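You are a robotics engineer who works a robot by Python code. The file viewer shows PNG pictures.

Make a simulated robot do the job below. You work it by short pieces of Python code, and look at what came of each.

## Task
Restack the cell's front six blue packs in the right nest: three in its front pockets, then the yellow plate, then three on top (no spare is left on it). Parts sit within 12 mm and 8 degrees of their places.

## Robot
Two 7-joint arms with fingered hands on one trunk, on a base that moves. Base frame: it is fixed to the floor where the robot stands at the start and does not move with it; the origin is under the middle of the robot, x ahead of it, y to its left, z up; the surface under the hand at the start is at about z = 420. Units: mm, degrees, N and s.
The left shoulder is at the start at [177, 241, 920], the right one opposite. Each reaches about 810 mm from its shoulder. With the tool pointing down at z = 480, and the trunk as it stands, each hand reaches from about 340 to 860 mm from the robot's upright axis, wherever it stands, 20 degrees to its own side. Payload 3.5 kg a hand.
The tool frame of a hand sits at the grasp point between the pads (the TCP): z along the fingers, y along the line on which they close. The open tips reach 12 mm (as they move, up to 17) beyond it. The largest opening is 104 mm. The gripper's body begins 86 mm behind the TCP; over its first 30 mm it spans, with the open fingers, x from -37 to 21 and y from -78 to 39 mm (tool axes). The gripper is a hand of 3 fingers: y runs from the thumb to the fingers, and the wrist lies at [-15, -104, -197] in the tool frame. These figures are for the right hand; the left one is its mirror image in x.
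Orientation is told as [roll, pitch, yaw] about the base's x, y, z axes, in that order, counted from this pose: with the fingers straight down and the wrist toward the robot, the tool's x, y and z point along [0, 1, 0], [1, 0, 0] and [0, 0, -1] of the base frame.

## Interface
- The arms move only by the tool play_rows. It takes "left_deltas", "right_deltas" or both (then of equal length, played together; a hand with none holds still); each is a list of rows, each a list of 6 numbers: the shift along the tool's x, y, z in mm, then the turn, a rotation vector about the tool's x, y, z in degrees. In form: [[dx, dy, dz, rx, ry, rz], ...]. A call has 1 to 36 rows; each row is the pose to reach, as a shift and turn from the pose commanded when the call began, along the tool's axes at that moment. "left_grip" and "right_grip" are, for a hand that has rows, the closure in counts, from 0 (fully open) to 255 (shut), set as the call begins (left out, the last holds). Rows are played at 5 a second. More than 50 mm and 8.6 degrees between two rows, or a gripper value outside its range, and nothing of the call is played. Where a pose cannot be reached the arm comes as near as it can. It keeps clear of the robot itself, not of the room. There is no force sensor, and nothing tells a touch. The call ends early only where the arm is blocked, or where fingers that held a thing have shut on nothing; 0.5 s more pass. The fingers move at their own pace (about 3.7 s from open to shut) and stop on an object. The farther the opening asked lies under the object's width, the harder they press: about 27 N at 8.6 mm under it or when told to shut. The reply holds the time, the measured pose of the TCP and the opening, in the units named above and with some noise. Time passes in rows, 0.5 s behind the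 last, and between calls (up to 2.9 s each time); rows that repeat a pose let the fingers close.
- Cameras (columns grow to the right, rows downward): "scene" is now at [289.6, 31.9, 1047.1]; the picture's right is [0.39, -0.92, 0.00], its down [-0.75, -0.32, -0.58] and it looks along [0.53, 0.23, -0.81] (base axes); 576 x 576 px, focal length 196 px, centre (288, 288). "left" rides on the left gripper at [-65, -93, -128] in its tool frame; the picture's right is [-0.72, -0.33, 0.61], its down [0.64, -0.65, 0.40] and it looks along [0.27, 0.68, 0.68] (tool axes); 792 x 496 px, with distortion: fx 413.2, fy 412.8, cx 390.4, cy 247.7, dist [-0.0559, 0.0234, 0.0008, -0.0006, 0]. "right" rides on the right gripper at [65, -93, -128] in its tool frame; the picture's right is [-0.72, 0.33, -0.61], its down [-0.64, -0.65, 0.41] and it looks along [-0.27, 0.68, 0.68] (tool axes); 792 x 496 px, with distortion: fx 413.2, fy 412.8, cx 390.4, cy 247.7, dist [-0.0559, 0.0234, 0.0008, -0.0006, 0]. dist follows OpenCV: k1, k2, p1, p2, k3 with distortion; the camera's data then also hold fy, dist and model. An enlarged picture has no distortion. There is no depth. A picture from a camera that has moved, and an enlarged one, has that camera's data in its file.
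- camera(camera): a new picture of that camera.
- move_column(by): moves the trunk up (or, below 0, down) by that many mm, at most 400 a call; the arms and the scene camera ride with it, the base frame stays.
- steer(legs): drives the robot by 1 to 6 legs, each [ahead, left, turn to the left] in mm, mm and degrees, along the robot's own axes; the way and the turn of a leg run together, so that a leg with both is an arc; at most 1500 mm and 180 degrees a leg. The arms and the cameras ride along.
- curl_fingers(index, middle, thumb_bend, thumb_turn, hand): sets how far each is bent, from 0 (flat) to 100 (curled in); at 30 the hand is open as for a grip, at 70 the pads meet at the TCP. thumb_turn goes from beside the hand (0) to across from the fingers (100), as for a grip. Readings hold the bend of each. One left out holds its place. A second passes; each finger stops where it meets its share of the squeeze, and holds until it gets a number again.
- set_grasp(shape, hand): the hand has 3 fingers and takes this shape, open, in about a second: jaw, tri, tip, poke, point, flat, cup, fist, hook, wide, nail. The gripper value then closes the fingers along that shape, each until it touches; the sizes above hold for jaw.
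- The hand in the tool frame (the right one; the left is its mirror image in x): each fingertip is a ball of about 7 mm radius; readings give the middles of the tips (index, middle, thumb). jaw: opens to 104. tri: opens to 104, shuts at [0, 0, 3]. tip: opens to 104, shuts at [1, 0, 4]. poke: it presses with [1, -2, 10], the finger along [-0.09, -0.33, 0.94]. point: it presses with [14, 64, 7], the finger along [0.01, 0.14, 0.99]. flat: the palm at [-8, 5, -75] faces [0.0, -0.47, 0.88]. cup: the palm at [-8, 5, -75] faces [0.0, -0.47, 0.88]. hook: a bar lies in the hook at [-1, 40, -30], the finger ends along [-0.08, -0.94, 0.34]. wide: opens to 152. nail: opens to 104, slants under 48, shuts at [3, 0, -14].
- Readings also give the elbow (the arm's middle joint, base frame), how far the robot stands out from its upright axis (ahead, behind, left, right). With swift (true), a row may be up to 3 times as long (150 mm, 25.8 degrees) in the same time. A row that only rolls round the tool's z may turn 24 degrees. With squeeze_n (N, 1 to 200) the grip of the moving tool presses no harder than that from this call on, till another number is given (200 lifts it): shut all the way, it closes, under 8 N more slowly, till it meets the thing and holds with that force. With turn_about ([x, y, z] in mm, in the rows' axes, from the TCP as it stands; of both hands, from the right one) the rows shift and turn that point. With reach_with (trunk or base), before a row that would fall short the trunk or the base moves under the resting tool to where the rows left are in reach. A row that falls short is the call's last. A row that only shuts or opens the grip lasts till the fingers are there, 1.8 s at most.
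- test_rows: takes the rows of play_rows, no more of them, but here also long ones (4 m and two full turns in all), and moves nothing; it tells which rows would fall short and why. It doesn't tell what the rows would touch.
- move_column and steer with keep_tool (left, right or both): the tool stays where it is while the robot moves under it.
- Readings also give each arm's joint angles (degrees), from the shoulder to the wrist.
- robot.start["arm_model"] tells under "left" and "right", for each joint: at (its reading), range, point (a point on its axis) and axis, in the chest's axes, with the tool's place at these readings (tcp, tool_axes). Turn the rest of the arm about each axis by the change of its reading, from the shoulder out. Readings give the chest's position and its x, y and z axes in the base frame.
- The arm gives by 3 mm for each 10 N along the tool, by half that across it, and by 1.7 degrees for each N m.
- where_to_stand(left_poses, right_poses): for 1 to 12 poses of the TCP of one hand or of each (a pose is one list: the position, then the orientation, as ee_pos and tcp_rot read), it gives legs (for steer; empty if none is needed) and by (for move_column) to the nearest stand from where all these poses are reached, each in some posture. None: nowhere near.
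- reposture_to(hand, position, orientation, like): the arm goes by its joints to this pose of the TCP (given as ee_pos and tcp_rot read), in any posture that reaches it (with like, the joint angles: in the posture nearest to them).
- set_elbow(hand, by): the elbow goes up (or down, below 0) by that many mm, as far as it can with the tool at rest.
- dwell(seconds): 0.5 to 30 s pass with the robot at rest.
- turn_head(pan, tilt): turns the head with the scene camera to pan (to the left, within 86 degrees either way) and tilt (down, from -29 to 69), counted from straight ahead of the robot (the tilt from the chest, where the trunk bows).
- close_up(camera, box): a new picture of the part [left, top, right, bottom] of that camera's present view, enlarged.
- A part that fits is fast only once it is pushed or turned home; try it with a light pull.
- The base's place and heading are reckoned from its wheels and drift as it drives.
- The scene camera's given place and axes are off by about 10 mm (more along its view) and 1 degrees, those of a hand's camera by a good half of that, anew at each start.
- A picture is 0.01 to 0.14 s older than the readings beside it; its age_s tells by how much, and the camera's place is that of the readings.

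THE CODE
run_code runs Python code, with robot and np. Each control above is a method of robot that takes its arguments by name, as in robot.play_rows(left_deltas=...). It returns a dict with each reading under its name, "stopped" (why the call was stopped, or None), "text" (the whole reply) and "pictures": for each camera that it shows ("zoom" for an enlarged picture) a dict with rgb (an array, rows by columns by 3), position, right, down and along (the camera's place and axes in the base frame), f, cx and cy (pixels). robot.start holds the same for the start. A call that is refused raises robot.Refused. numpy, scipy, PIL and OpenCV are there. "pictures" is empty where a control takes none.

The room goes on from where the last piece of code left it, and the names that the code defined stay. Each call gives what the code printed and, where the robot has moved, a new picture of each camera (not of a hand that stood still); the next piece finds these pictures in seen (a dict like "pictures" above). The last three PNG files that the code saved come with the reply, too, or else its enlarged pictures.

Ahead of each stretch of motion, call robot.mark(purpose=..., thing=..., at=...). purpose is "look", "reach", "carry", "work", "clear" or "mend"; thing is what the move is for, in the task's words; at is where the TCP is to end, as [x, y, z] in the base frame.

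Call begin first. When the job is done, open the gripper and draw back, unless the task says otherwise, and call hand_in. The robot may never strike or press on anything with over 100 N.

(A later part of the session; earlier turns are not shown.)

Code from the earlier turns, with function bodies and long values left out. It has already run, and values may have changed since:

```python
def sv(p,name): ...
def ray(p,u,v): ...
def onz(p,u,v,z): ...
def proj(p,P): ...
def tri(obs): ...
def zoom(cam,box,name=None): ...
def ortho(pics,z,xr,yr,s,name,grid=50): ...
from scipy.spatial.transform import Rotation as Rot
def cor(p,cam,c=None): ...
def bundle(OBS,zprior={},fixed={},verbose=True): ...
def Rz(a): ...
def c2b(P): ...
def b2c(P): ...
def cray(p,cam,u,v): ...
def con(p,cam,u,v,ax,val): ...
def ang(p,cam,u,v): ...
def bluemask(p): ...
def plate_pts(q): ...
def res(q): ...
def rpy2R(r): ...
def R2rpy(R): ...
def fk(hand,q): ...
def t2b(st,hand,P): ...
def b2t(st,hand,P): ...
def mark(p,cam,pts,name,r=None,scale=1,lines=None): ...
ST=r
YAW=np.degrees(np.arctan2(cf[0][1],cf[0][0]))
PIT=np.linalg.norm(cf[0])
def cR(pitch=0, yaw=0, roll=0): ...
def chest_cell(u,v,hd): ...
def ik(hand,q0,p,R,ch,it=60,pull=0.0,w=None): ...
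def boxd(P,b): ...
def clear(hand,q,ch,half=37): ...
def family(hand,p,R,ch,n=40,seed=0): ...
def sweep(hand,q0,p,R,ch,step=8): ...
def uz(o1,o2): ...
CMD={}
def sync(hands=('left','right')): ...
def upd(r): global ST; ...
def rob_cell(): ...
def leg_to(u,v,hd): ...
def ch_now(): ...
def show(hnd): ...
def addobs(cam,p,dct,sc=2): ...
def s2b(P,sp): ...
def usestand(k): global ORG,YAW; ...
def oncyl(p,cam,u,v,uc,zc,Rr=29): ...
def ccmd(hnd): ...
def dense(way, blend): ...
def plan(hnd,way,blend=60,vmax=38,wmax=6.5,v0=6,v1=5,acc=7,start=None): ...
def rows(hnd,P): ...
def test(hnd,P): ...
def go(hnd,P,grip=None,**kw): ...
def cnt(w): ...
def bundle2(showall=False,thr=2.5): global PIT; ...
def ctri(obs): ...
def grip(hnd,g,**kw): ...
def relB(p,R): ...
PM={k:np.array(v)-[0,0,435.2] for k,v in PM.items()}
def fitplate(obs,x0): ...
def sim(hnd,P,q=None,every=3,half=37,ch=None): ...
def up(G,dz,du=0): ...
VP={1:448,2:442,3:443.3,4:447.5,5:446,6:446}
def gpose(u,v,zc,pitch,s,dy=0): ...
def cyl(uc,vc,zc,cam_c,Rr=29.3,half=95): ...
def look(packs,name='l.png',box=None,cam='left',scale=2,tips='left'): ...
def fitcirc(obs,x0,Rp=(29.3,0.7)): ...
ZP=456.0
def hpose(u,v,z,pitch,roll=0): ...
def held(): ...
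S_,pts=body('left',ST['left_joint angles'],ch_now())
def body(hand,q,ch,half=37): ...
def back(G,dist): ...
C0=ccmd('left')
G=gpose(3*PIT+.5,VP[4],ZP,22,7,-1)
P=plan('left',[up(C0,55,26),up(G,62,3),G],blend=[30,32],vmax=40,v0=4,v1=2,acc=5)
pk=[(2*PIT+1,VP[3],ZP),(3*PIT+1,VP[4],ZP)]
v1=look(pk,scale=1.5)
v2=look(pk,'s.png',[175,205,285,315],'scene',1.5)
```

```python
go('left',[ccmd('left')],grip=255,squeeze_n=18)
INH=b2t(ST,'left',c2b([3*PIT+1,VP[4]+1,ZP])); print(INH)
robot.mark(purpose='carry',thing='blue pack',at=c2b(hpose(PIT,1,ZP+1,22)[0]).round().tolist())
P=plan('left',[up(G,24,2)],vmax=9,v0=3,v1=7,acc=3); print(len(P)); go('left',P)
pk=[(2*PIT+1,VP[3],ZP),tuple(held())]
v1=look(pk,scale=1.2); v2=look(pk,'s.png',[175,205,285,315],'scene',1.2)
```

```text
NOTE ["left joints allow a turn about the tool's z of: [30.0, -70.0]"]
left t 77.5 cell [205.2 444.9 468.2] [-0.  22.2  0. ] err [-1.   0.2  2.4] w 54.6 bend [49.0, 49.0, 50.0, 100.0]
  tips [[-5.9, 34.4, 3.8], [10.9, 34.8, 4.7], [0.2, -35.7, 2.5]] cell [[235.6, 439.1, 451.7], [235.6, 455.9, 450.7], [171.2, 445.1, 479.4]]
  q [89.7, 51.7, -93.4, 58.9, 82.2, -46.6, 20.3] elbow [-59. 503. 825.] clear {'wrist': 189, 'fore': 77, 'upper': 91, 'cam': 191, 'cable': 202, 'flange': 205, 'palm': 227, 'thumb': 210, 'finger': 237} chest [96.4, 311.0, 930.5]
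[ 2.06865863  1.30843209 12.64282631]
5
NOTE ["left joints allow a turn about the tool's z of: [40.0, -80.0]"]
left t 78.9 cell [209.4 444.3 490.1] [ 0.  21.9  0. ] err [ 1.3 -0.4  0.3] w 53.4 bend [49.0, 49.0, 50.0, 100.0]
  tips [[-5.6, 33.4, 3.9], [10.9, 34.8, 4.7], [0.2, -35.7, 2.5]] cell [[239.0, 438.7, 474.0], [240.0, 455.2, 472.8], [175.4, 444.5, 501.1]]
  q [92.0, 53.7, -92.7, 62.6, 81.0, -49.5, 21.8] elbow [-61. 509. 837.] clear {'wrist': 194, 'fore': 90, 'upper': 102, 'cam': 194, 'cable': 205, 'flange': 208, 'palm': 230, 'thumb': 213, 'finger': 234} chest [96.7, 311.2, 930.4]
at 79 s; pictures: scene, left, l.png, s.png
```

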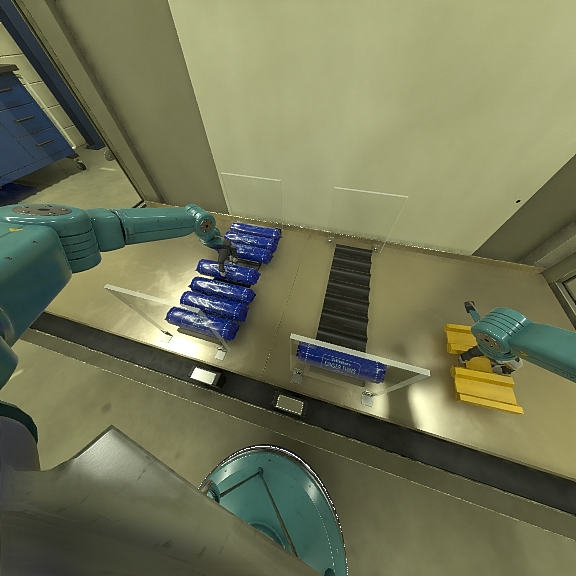

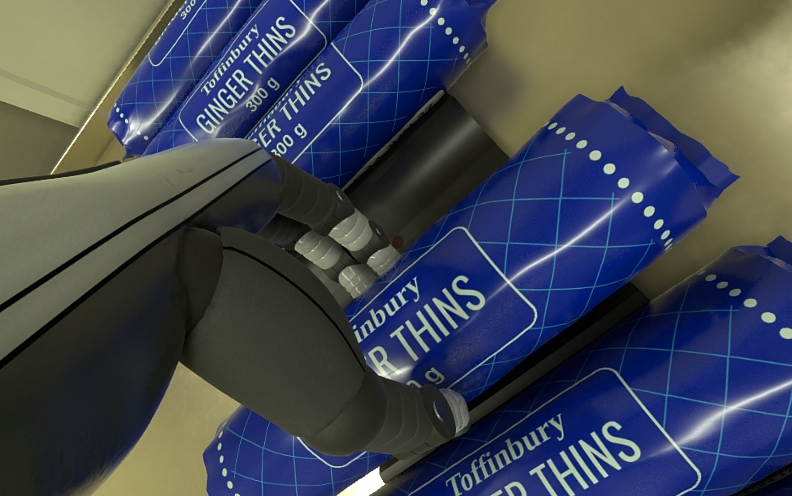

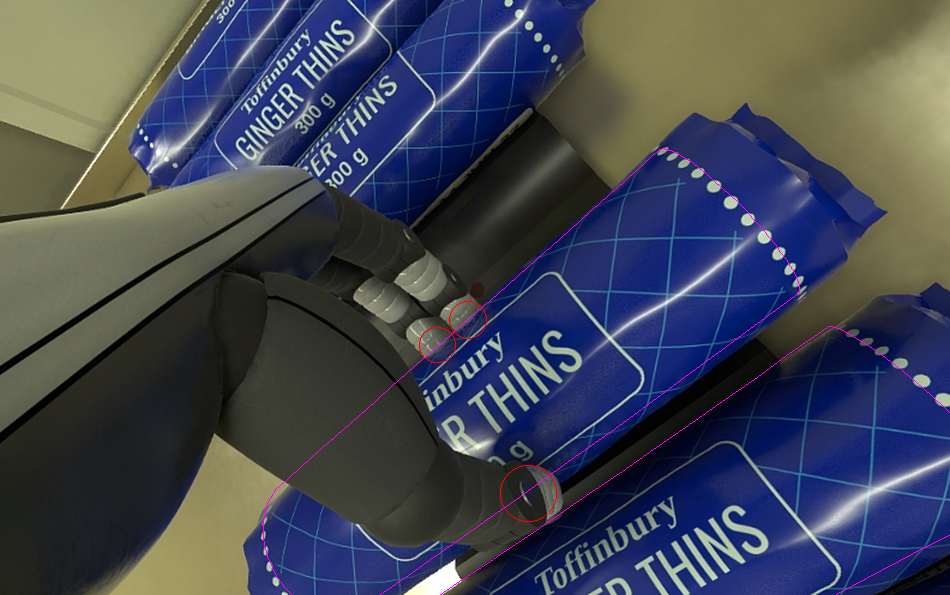

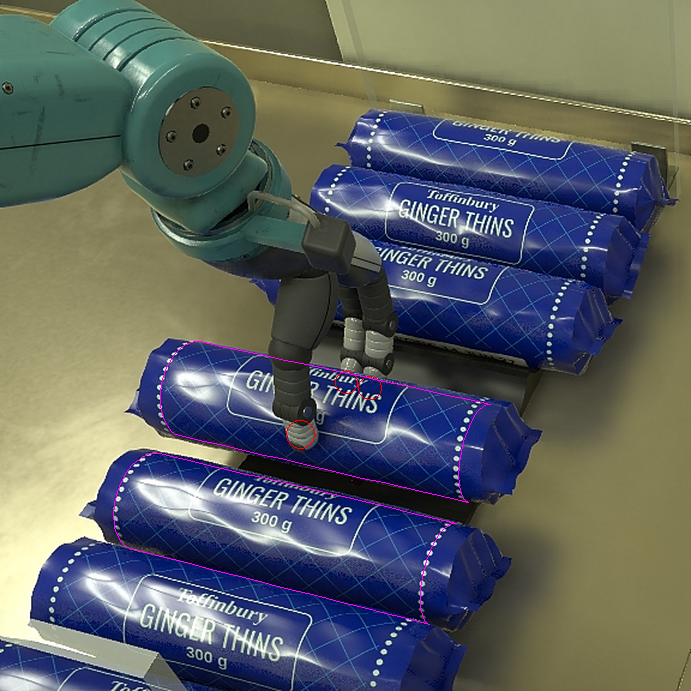

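```python
INH=np.array([2,0,11.5])
G=hpose(PIT+.3,1,458.2,22)
P=plan('left',[hpose(205,400,483,22),hpose(203,190,484,22),hpose(78,1,485,22),hpose(PIT+1.5,1,474,22),G],blend=[20,35,25,8],vmax=32,v0=6,v1=2,acc=5); print(len(P)); sim('left',P,every=0)
print([(p+R@INH).round().tolist() for p,R in P])
go('left',P)
assert np.linalg.norm(np.array(ST['left_ee_pos'])-CMD['left'][0])<4 and ST['left_width']>48
robot.mark(purpose='clear',thing='blue pack',at=c2b(G[0]+[12,0,55]).round().tolist())
go('left',[up(G,1.2,1)],grip=92)
pk=[(0,0,ZP),(PIT,0,ZP)]
v1=look(pk,scale=1.2); v2=look(pk,'s.png',[275,275,415,415],'scene',1.5); print(ST['right_width'])
```

```text
24
23 [ 71.  -1. 469.] [  91.    5. -101.   74.   52.  -71.   89.] elb [ -6. 271. 787.] er 0.0 fore 47
   min clearance {'wrist': 51, 'fore': 47, 'cam': 56}
[[204.0, 441.0, 480.0], [204.0, 431.0, 480.0], [205.0, 416.0, 482.0], [205.0, 397.0, 483.0], [205.0, 372.0, 483.0], [204.0, 343.0, 483.0], [204.0, 311.0, 483.0], [204.0, 280.0, 484.0], [204.0, 249.0, 484.0], [203.0, 217.0, 484.0], [197.0, 187.0, 484.0], [182.0, 159.0, 484.0], [165.0, 133.0, 484.0], [148.0, 107.0, 484.0], [132.0, 83.0, 485.0], [118.0, 62.0, 485.0], [106.0, 43.0, 485.0], [95.0, 27.0, 485.0], [85.0, 13.0, 485.0], [76.0, 2.0, 482.0], [70.0, 1.0, 474.0], [68.0, 1.0, 466.0], [67.0, 1.0, 461.0], [67.0, 1.0, 458.0]]
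NOTE ["left joints allow a turn about the tool's z of: [100.0, -50.0]"]
left t 84.1 cell [ 72.1  -0.2 468.7] [ 0.1 21.9  0. ] err [ 0.6  0.8 -0.2] w 53.2 bend [49.0, 49.0, 50.0, 100.0]
  tips [[-6.3, 34.0, 3.5], [10.5, 34.3, 4.1], [-1.7, -36.4, 2.9]] cell [[102.3, -6.5, 452.8], [102.4, 10.3, 452.1], [37.2, -2.0, 479.6]]
  q [91.7, 4.9, -101.5, 74.6, 53.0, -70.6, 89.4] elbow [ -5. 272. 789.] clear {'wrist': 52, 'fore': 49, 'upper': 75, 'cam': 56, 'cable': 67, 'flange': 71, 'palm': 93, 'thumb': 76, 'finger': 138} chest [96.9, 311.1, 929.9]
NOTE ["left joints allow a turn about the tool's z of: [100.0, -50.0]"]
left t 84.8 cell [ 73.6  -2.2 471.2] [ 0.  21.9  0. ] err [ 1.1 -1.2  1.1] w 58.6 bend [48.0, 48.0, 47.0, 99.0]
  tips [[-5.7, 36.0, 4.2], [12.6, 35.4, 3.6], [-1.2, -38.0, 2.9]] cell [[105.4, -7.9, 453.9], [105.1, 10.4, 454.7], [37.2, -3.4, 482.7]]
  q [91.8, 4.8, -101.3, 74.4, 53.2, -70.7, 89.1] elbow [ -3. 270. 791.] clear {'wrist': 53, 'fore': 50, 'upper': 75, 'cam': 57, 'cable': 68, 'flange': 72, 'palm': 94, 'thumb': 74, 'finger': 141} chest [96.7, 311.1, 930.0]
35.2
at 85 s; pictures: scene, left, l.png, s.png
```

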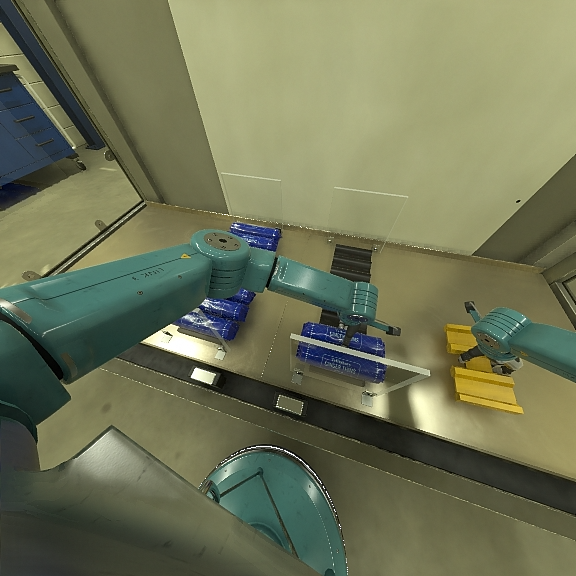

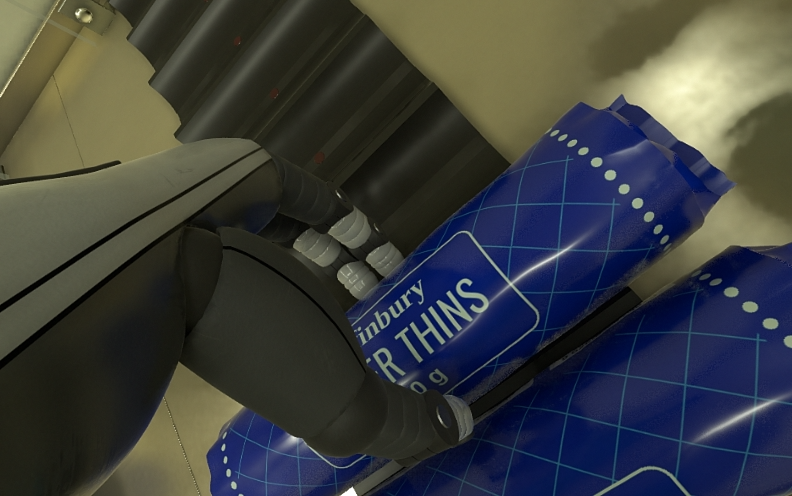

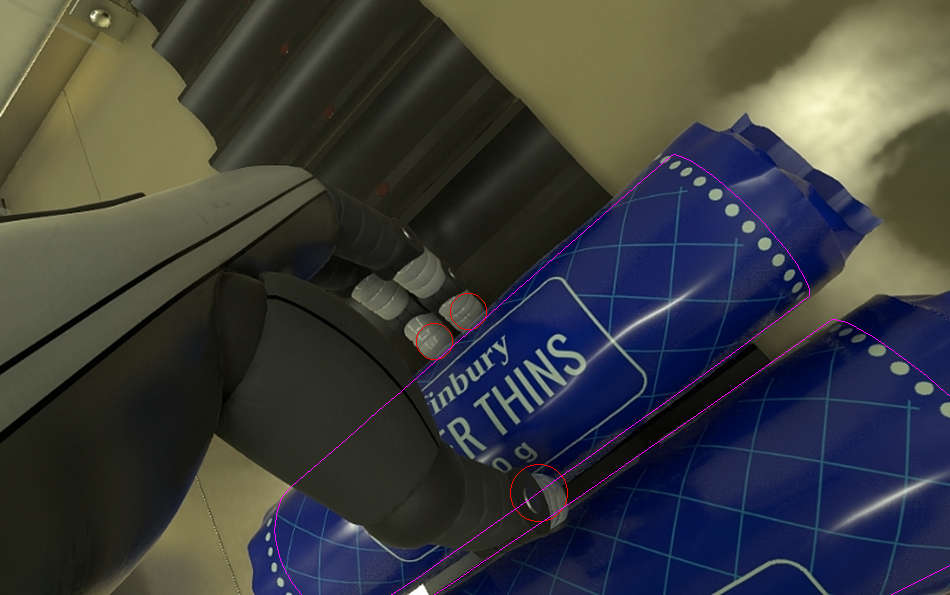

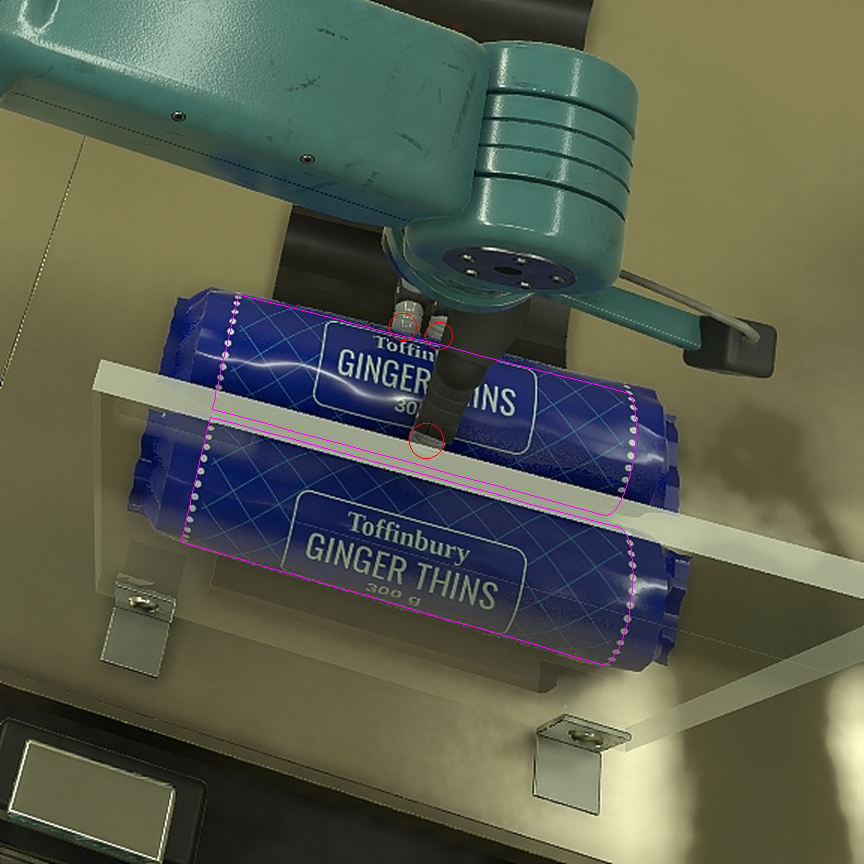

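```python
VP[3]=442.5
C0=ccmd('left'); G=gpose(2*PIT+.5,VP[3],ZP,20,7.3,-1)
robot.mark(purpose='reach',thing='blue pack',at=c2b(G[0]).round().tolist())
P=plan('left',[up(C0,52,12),up(G,60,3),G],blend=[28,30],vmax=40,v0=4,v1=2,acc=5); print(len(P)); sim('left',P,every=0)
go('left',P,grip=92)
assert np.linalg.norm(np.array(ST['left_ee_pos'])-CMD['left'][0])<4
go('left',[ccmd('left')],grip=255,squeeze_n=18)
INH=b2t(ST,'left',c2b([2*PIT+.5,VP[3]+.5,ZP])); print(INH)
robot.mark(purpose='carry',thing='blue pack',at=c2b(hpose(2*PIT,1,ZP+1,21)[0]).round().tolist())
P=plan('left',[up(G,24,2)],vmax=9,v0=3,v1=7,acc=3); print(len(P)); go('left',P)
pk=[(PIT+1,VP[2],ZP),tuple(held())]
v1=look(pk,scale=1.2); v2=look(pk,'s.png',[165,215,275,325],'scene',1.2)
```

```text
24
23 [139. 441. 466.] [  93.   64. -105.   84.   69.  -40.   41.] elb [-96. 550. 854.] er 0.0 fore 62
   min clearance {'wrist': 54, 'fore': 52, 'cam': 58}
NOTE ["left joints allow a turn about the tool's z of: [10.0, -110.0]"]
left t 90.2 cell [139.2 439.8 466. ] [ 0.1 20.1  0. ] err [ 0.1 -1.4 -0.3] w 66.7 bend [45.0, 44.0, 44.0, 99.0]
  tips [[-5.9, 40.0, 4.3], [10.9, 41.4, 3.6], [-0.1, -40.6, 3.0]] cell [[175.3, 433.9, 448.2], [176.8, 450.7, 448.4], [100.0, 439.7, 477.1]]
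  q [92.5, 64.2, -103.5, 83.7, 68.5, -40.8, 41.0] elbow [-96. 546. 852.] clear {'wrist': 113, 'fore': 62, 'upper': 122, 'cam': 118, 'cable': 128, 'flange': 133, 'palm': 156, 'thumb': 136, 'finger': 212} chest [96.5, 311.1, 930.5]
NOTE ["left joints allow a turn about the tool's z of: [10.0, -110.0]"]
left t 91.8 cell [139.1 440.2 466.2] [ 0.1 20.   0.1] err [ 0.1 -1.  -0.1] w 54.3 bend [50.0, 50.0, 49.0, 100.0]
  tips [[-6.0, 33.1, 4.1], [10.8, 34.3, 3.8], [-0.4, -36.9, 3.2]] cell [[168.9, 434.3, 451.0], [170.1, 451.1, 450.9], [103.4, 439.7, 475.8]]
  q [92.5, 64.3, -103.5, 83.7, 68.4, -40.8, 41.1] elbow [-96. 546. 852.] clear {'wrist': 113, 'fore': 62, 'upper': 123, 'cam': 118, 'cable': 128, 'flange': 133, 'palm': 156, 'thumb': 142, 'finger': 206} chest [96.5, 311.1, 930.5]
[ 2.8162518  -1.09976576 11.25982771]
5
NOTE ["left joints allow a turn about the tool's z of: [70.0, -120.0]"]
left t 93.3 cell [142.9 441.3 491.1] [ 0.  20.   0.1] err [1.8 0.1 0.8] w 53.8 bend [50.0, 50.0, 50.0, 100.0]
  tips [[-6.0, 33.1, 4.1], [10.8, 34.3, 3.8], [-0.4, -36.9, 3.2]] cell [[172.6, 435.4, 475.9], [173.8, 452.2, 475.8], [107.1, 440.8, 500.7]]
  q [94.7, 66.5, -102.1, 86.8, 69.1, -44.1, 40.3] elbow [-102.  558.  862.] clear {'wrist': 118, 'fore': 75, 'upper': 133, 'cam': 120, 'cable': 130, 'flange': 135, 'palm': 159, 'thumb': 145, 'finger': 209} chest [96.6, 311.2, 930.5]
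at 93 s; pictures: scene, left, l.png, s.png
```

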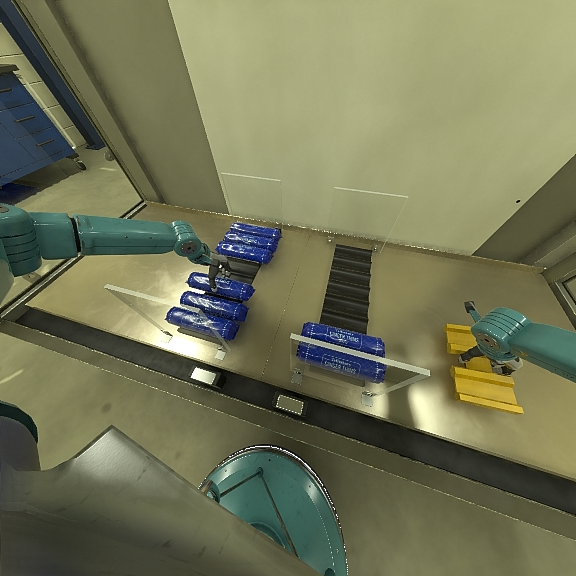

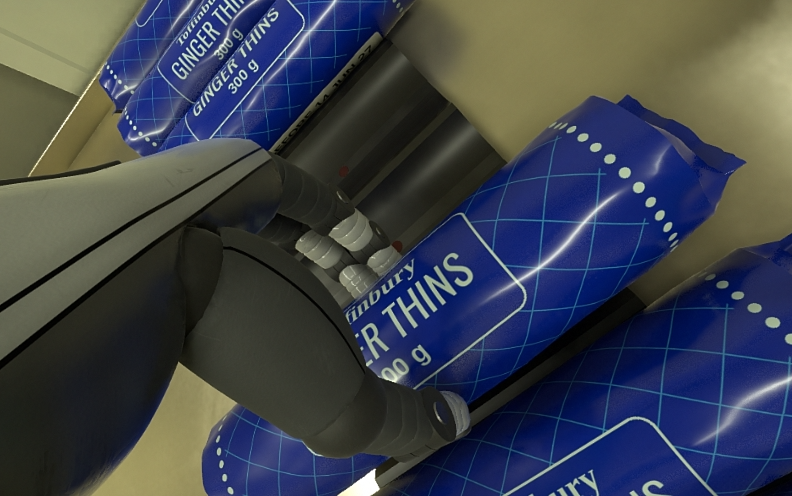

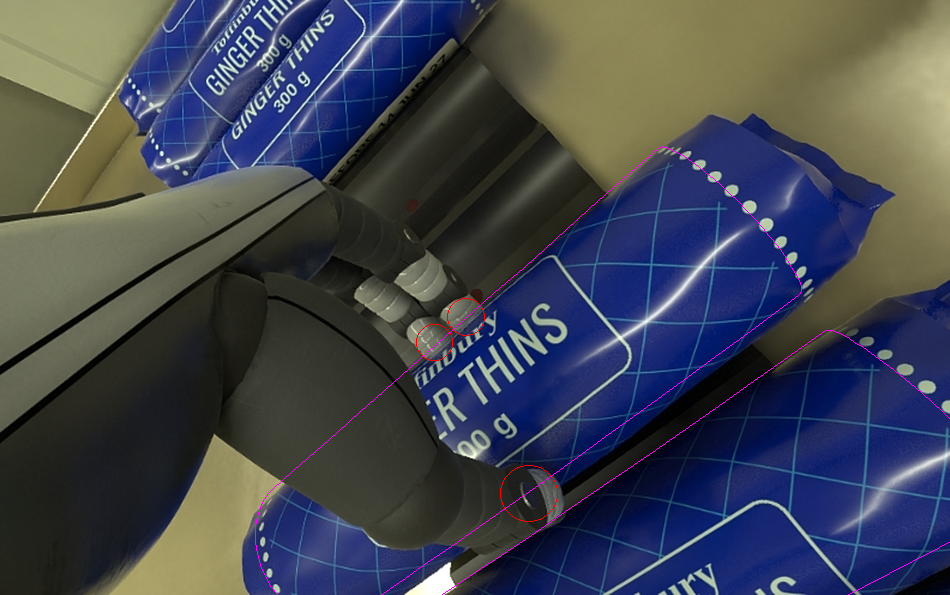

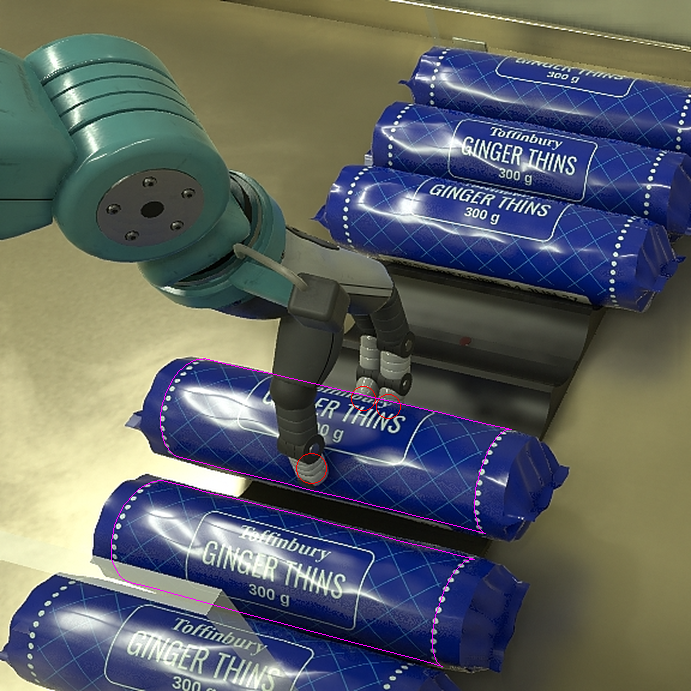

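```python
INH=np.array([2,-.7,11.3])
G=hpose(2*PIT-.3,.5,457.8,21)
P=plan('left',[hpose(139,400,483,20),hpose(2*PIT+4,.5,484,21),G],blend=[20,14],vmax=32,v0=6,v1=2,acc=5); print(len(P)); sim('left',P,every=0)
print([(p+R@INH).round().tolist() for p,R in P[-8:]])
go('left',P)
assert np.linalg.norm(np.array(ST['left_ee_pos'])-CMD['left'][0])<4 and ST['left_width']>48
robot.mark(purpose='clear',thing='blue pack',at=c2b(G[0]+[12,0,55]).round().tolist())
go('left',[up(G,1.2,1)],grip=92)
pk=[(0,0,ZP),(PIT,0,ZP),(2*PIT,0,ZP)]
v1=look(pk,scale=1.2); v2=look(pk,'s.png',[275,265,415,405],'scene',1.5); print(ST['right_width'])
t8=robot.camera(camera='right')['pictures']['right']; mark(t8,'right',[],'t8.png',scale=2)
```

```text
23
22 [138.  -2. 468.] [ 92.  -0. -99.  55.  57. -65.  75.] elb [ -9. 244. 793.] er 0.0 fore 70
   min clearance {}
[[138.0, 54.0, 484.0], [138.0, 35.0, 484.0], [138.0, 19.0, 484.0], [137.0, 6.0, 482.0], [136.0, 1.0, 473.0], [135.0, 0.0, 465.0], [134.0, 0.0, 460.0], [133.0, 0.0, 458.0]]
NOTE ["left joints allow a turn about the tool's z of: [70.0, -30.0]"]
left t 98.3 cell [140.2  -0.6 468.3] [ 0.1 20.5 -0.1] err [2.1 0.9 0.2] w 53.3 bend [49.0, 49.0, 51.0, 100.0]
  tips [[-5.5, 33.7, 4.0], [10.8, 34.3, 3.8], [-0.2, -36.3, 2.9]] cell [[170.4, -6.2, 452.7], [171.0, 10.1, 452.7], [105.2, -0.8, 478.3]]
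  q [92.6, 0.0, -99.8, 55.8, 57.8, -64.2, 75.9] elbow [ -8. 246. 793.] clear {'wrist': 114, 'fore': 72, 'upper': 91, 'cam': 120, 'cable': 130, 'flange': 135, 'palm': 158, 'thumb': 143, 'finger': 206} chest [97.4, 310.4, 929.1]
NOTE ["left joints allow a turn about the tool's z of: [70.0, -30.0]"]
left t 98.9 cell [140.2  -0.6 469.3] [ 0.1 20.5 -0.2] err [1.1 0.9 0. ] w 58.7 bend [48.0, 47.0, 47.0, 100.0]
  tips [[-6.0, 36.4, 4.4], [10.1, 36.3, 5.0], [-0.8, -38.2, 3.1]] cell [[172.7, -6.7, 452.4], [172.5, 9.4, 451.9], [103.3, -1.3, 479.8]]
  q [92.7, 0.0, -99.8, 55.8, 57.9, -64.3, 75.9] elbow [ -8. 246. 793.] clear {'wrist': 114, 'fore': 73, 'upper': 92, 'cam': 120, 'cable': 130, 'flange': 135, 'palm': 158, 'thumb': 141, 'finger': 209} chest [97.2, 310.4, 929.2]
36.1
at 100 s; pictures: scene, left, l.png, s.png, t8.png
```

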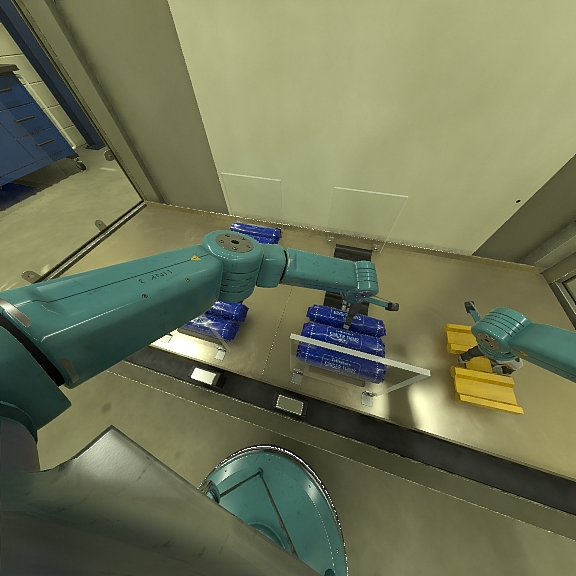

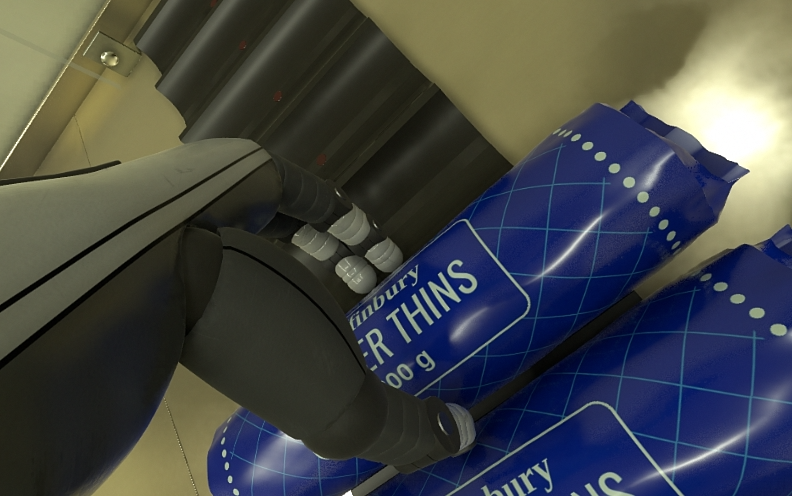

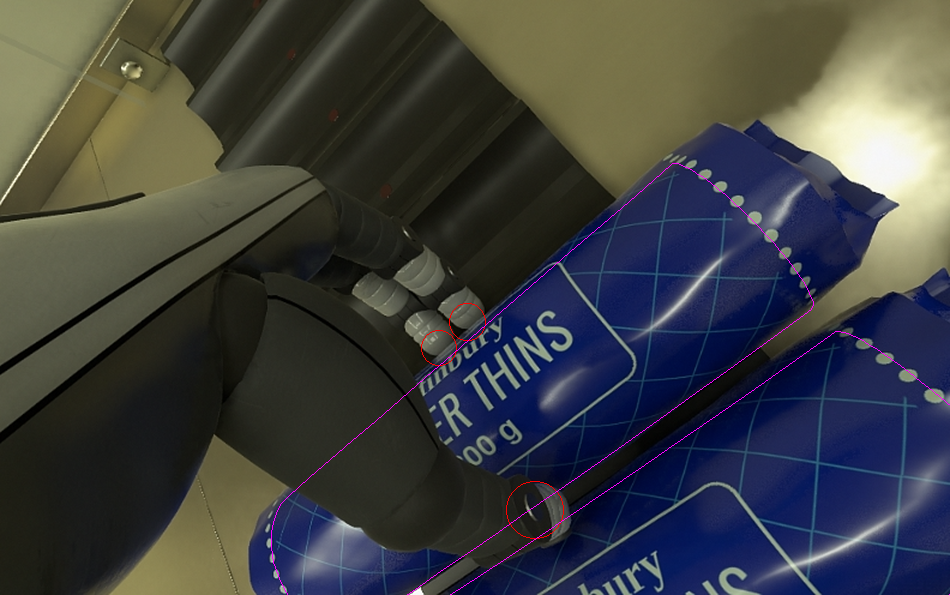

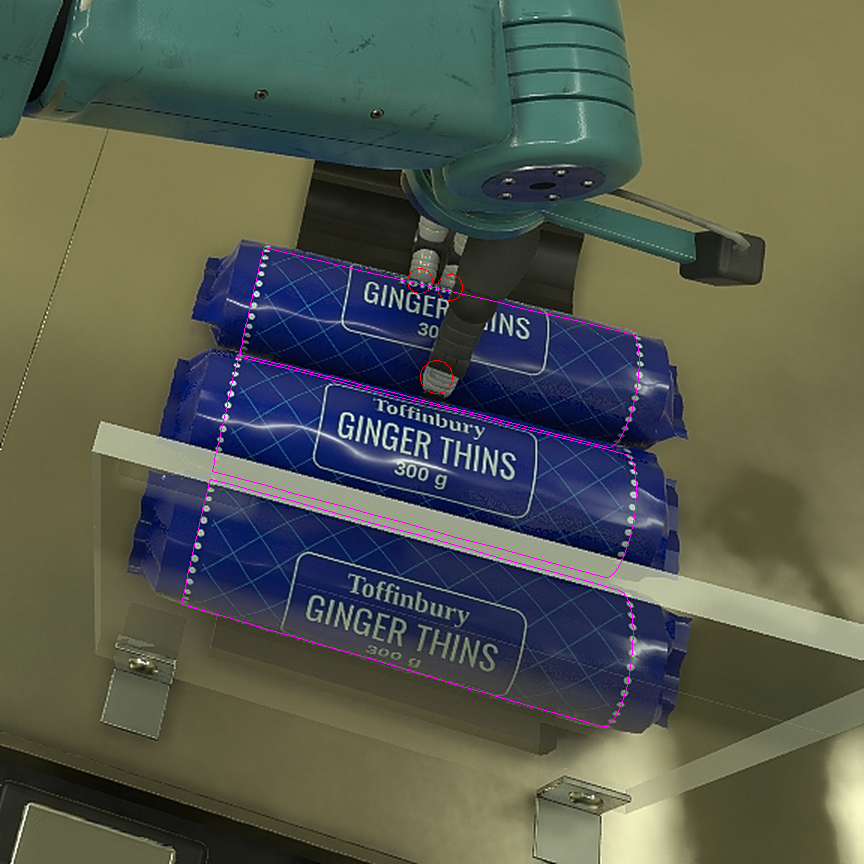

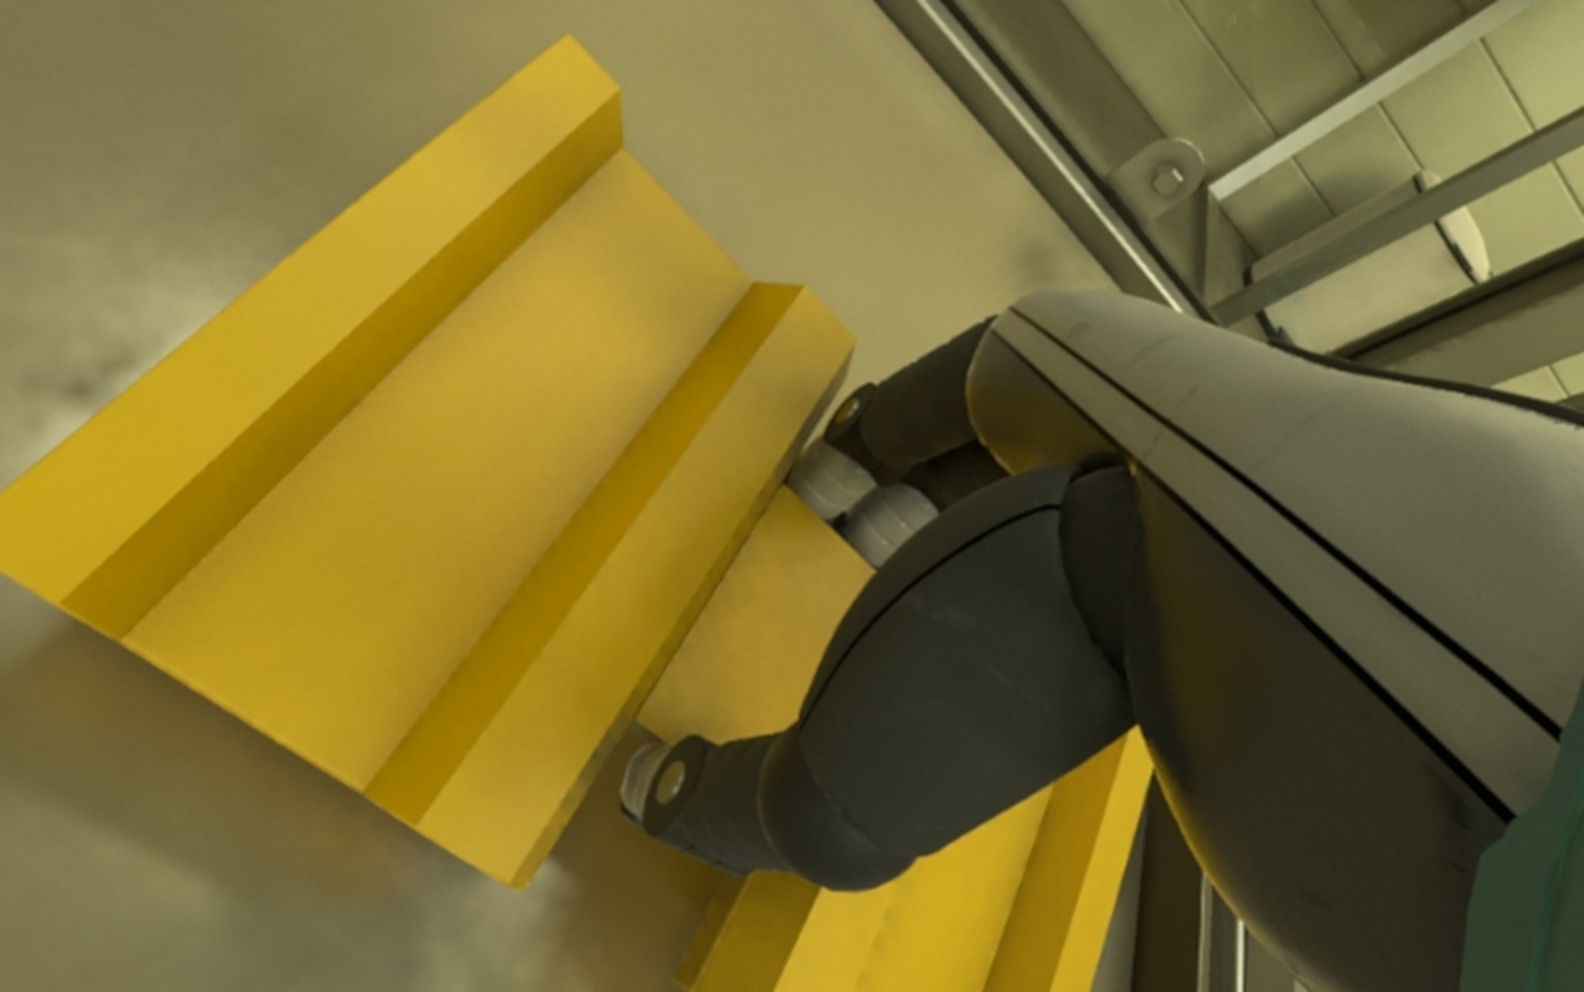

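```python
C0=ccmd('left'); G2=gpose(PIT+.5,VP[2],ZP,20,7.3,-1)
P=plan('left',[up(C0,54,10),up(G2,62,22),up(G2,30,2),G2],blend=[28,25,12],vmax=40,v0=4,v1=2,acc=5); print(len(P)); q=sim('left',P,every=0)
cl,_=clear('left',q,ch_now()); assert min(cl.values())>15
robot.mark(purpose='reach',thing='blue pack',at=c2b(G2[0]).round().tolist())
go('left',P,grip=92); show('right')
t9=zoom('scene',[425,305,545,425]); mark(t9,'scene',list(t2b(ST,'right',ST['right_fingertips'])),'t9.png',r=[7,7,8],scale=2)
t8=robot.camera(camera='right')['pictures']['right']
v2=look([(0,0,ZP),(PIT,0,ZP),(2*PIT,0,ZP)],'s.png',[280,280,400,400],'scene',1.5,tips=None)
```

```text
24
23 [ 72. 441. 466.] [  92.   74. -108.  100.   55.  -40.   54.] elb [-135.  578.  867.] er 0.0 fore 29
   min clearance {'wrist': 45, 'fore': 29, 'cam': 50}
NOTE ["left joints allow a turn about the tool's z of: [10.0, -150.0]"]
left t 104.8 cell [ 74.4 441.2 465.9] [-0.1 19.9 -0.1] err [ 2.2  0.5 -0.4] w 67.5 bend [44.0, 44.0, 44.0, 99.0]
  tips [[-6.6, 41.1, 3.6], [10.9, 41.4, 4.4], [0.0, -40.6, 2.7]] cell [[111.8, 434.6, 448.5], [111.8, 452.1, 447.7], [35.3, 441.3, 477.2]]
  q [90.2, 73.5, -105.6, 99.6, 55.5, -40.3, 53.8] elbow [-137.  576.  865.] clear {'wrist': 45, 'fore': 29, 'upper': 146, 'cam': 51, 'cable': 61, 'flange': 67, 'palm': 90, 'thumb': 70, 'finger': 146} chest [96.6, 310.6, 929.5]
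right t 104.8 cell [  95.6 -360.6  460.1] [  0.    3.3 -90.8] err [-1.1  0.4 -0.1] w 35.7 bend [56.0, 58.0, 55.0, 100.0]
  tips [[6.0, 25.2, 4.1], [-10.6, 22.2, 4.0], [0.0, -30.2, 3.4]] cell [[101.3, -385.6, 454.6], [84.7, -382.4, 454.8], [96.0, -330.3, 458.4]]
  q [100.8, 34.8, -118.1, 69.5, -120.1, 72.3, -45.1] elbow [-122. -350.  838.] clear {'wrist': 156, 'fore': 153, 'upper': 230, 'cam': 243, 'cable': 248, 'flange': 187, 'palm': 222, 'thumb': 247, 'finger': 294} chest [96.6, 310.6, 929.5]
at 105 s; pictures: scene, left, t9.png, s.png
```

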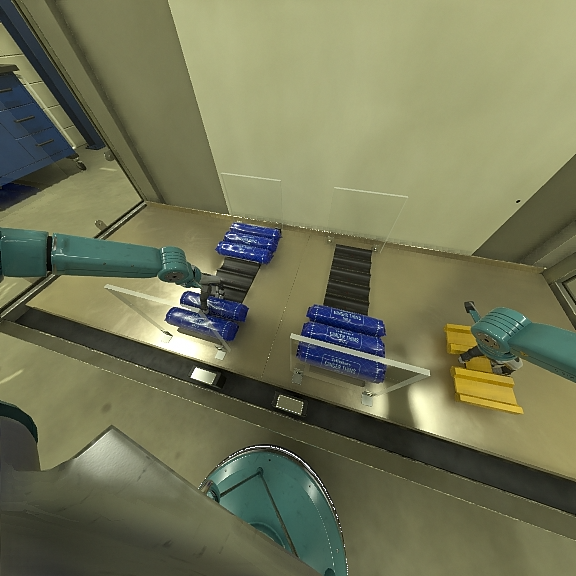

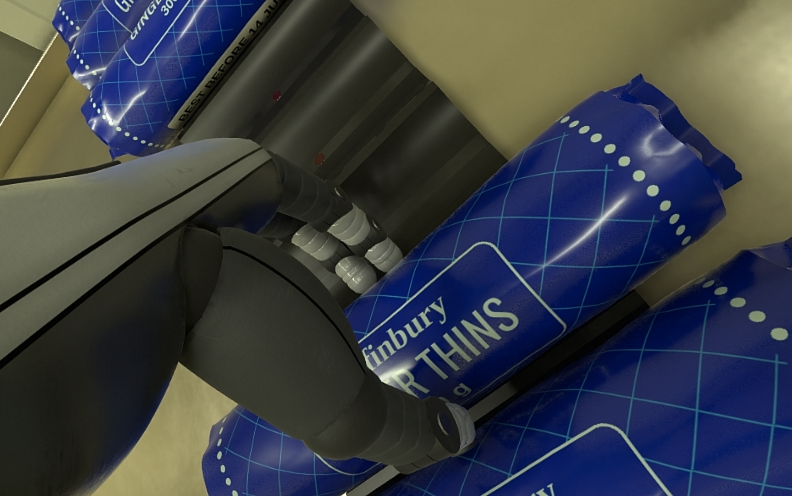

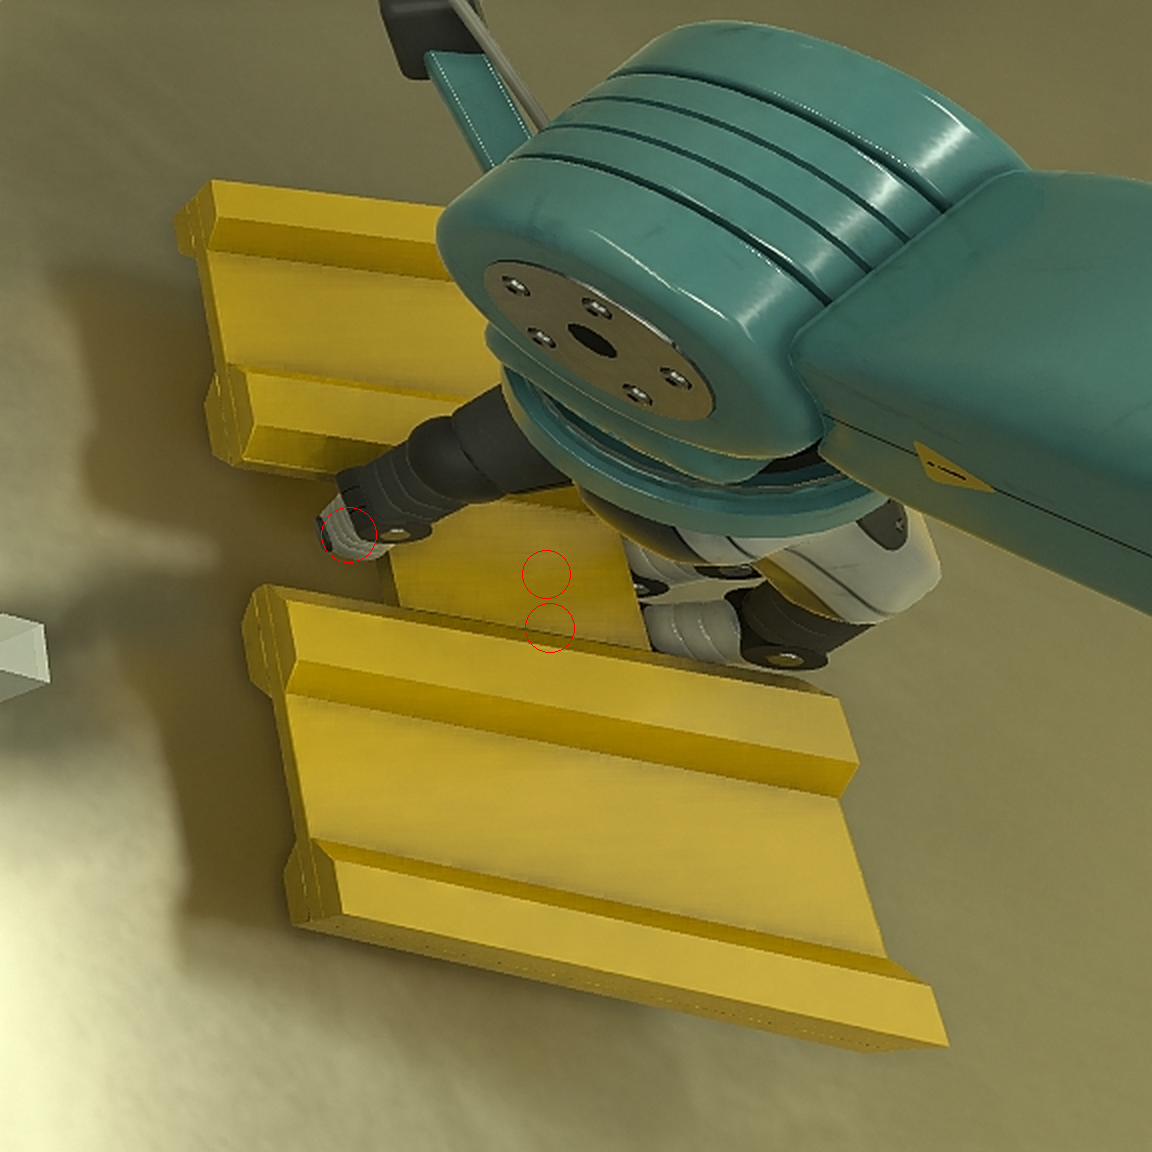

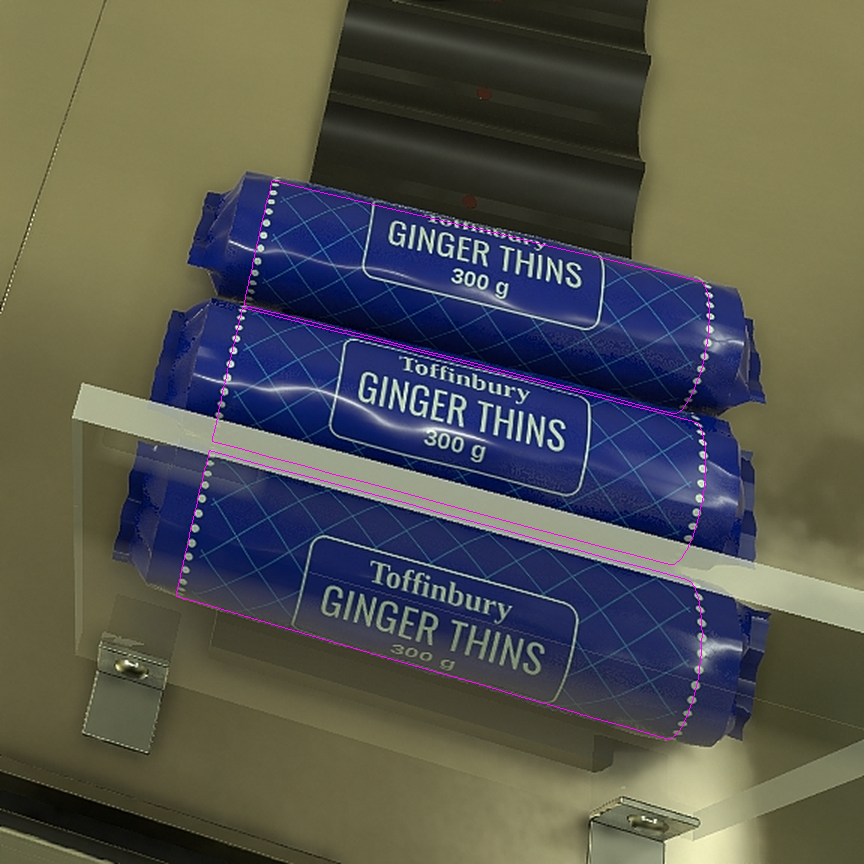

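```python
oS=('scene',t9,{'r4tfL':(211,180),'r4tnL':(215,212),'r3tfL':(245,372),'r3tnL':(253,424),'r2tfL':(287,599),'r2tnL':(297,658),'r2tfR':(839,698),'r2tnR':(860,764),'r1tfL':(333,858),'r1tnL':(343,912),'r1tfR':(930,986),'r1tnR':(950,1046),'nL2':(399,605)},2)
RIN={'r4tfR':(568,34),'r4tnR':(621,91),'r4mnR':(623,149),'r3tfR':(804,285),'r3tnR':(855,340),'r4tnL':(60,604),'r4mnL':(124,640),'r3tfL':(417,827),'r3tnL':(512,884),'nR':(784,484),'nL':(634,720)}
fitplate([oS],[95,-362,466,-12,-2,2]); fitplate([('right',t8,RIN,2)],[95,-362,466,-12,-2,2]); x=fitplate([oS,('right',t8,RIN,2)],[95,-362,466,-12,-2,2])
def meas(hnd): return b2c(ST[hnd+'_ee_pos']),Rz(-YAW)@rpy2R(ST[hnd+'_tcp_rot'])
pt,Rt=meas('right'); Rp=Rot.from_euler('xyz',x[3:],degrees=True).as_matrix()
PIN=(Rt.T@(x[:3]-pt),Rt.T@Rp); print(PIN[0])
tipsP=(b2c(t2b(ST,'right',ST['right_fingertips']))-x[:3])@Rp; print('tips in plate axes',tipsP.round(1))
def ppose(u,v,z,tilt,yaw=0):
    Rp=Rot.from_euler('xyz',[tilt,0,yaw],degrees=True).as_matrix(); R=Rp@PIN[1].T; return np.array([u,v,z],float)-R@PIN[0],R
for tilt in (0,-6,-10):
    Rp=Rot.from_euler('x',tilt,degrees=True).as_matrix(); print(tilt,(tipsP@Rp.T).round(1).tolist(),'edge',(Rp@[0,60,-4]).round(1))
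    P=plan('right',[ppose(95,-330,530,-10),ppose(80,0,530,tilt),ppose(69,0,505,tilt)],blend=[40,12],vmax=24,v0=3,v1=2,acc=3); print(len(P)); sim('right',P,every=0)
test('right',P)
```

```text
plate pose [  93.04 -361.49  469.26  -11.37   -3.28    1.46] rms 0.58
plate pose [  93.69 -362.06  466.21  -10.92   -3.83    1.48] rms 1.46
plate pose [  93.54 -361.98  467.29  -10.97   -2.91    1.35] rms 1.79
[-2.08296296  0.94787765 -7.26021992]
tips in plate axes [[  6.5 -20.9 -17.4]
 [ -9.9 -17.6 -15.6]
 [  2.8  32.7  -2.8]]
0 [[6.5, -20.9, -17.4], [-9.9, -17.6, -15.6], [2.8, 32.7, -2.8]] edge [ 0. 60. -4.]
28
27 [ 71.   3. 498.] [  99.   -2. -107.   69. -106.   91.  -22.] elb [ -59. -169.  823.] er 0.0 fore 60
   min clearance {}
-6 [[6.5, -22.6, -15.1], [-9.9, -19.1, -13.7], [2.8, 32.3, -6.2]] edge [  0.   59.3 -10.2]
28
27 [ 71.   2. 498.] [  98.   -6. -109.   63. -107.   95.  -22.] elb [ -60. -144.  820.] er 0.0 fore 56
   min clearance {'fore': 56}
-10 [[6.5, -23.6, -13.5], [-9.9, -20.0, -12.3], [2.8, 31.8, -8.5]] edge [  0.   58.4 -14.4]
27
26 [ 71.   1. 498.] [  98.  -10. -110.   59. -108.   98.  -22.] elb [ -62. -127.  818.] er 0.0 fore 52
   min clearance {'fore': 52}
every row is in reach
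right fingertips at the last pose, as now bent (base frame): [[507.0, 252.0, 492.0], [490.0, 254.0, 493.0], [498.0, 306.0, 498.0]]
at 105 s; pictures: scene
```

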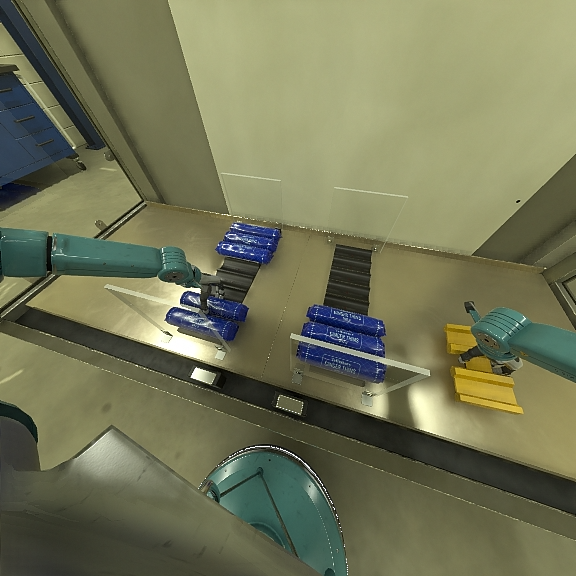

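```python
robot.mark(purpose='carry',thing='yellow plate',at=c2b(ppose(PIT,0,507,-11)[0]).round().tolist())
P=plan('right',[ppose(94,-310,531,-11),ppose(80,-15,531,-11),ppose(72,0,522,-11)],blend=[45,10],vmax=24,v0=3,v1=3,acc=3); print(len(P)); sim('right',P,every=0)
go('right',P)
pt,Rt=meas('right'); pc=pt+Rt@PIN[0]; Rp=Rt@PIN[1]; print(pc,Rot.from_matrix(Rp).as_euler('xyz',degrees=True))
t9=zoom('scene',[280,280,400,400]); mark(t9,'scene',[c2b(Rp@v+pc) for v in PM.values()],'t9.png',scale=2)
t8=look([(0,0,ZP),(PIT,0,ZP),(2*PIT,0,ZP)],'t8.png',cam='right',tips='right')
```

```text
26
25 [ 74.   1. 515.] [  99.  -10. -109.   60. -107.  100.  -22.] elb [ -59. -127.  827.] er 0.0 fore 64
   min clearance {}
NOTE ["right joints allow a turn about the tool's z of: [40.0, -170.0]"]
right t 110.9 cell [ 73.5   3.3 514.8] [ -2.9   3.2 -92.4] err [-0.3  2.1  0.1] w 36.1 bend [56.0, 59.0, 55.0, 100.0]
  tips [[7.1, 25.7, 3.7], [-10.8, 21.5, 2.2], [0.9, -30.0, 3.2]] cell [[79.3, -22.4, 509.3], [61.7, -17.6, 512.0], [75.4, 33.4, 513.2]]
  q [93.7, -8.4, -99.8, 60.0, -117.8, 106.0, -24.5] elbow [ -67. -130.  804.] clear {'wrist': 81, 'fore': 52, 'upper': 70, 'cam': 181, 'cable': 196, 'flange': 73, 'palm': 85, 'thumb': 111, 'finger': 99} chest [96.5, 310.7, 929.6]
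[ 71.69638014   2.05121399 522.09192322] [-10.96105214  -0.01754811  -0.08175891]
at 111 s; pictures: scene, right, left, t9.png, t8.png
```

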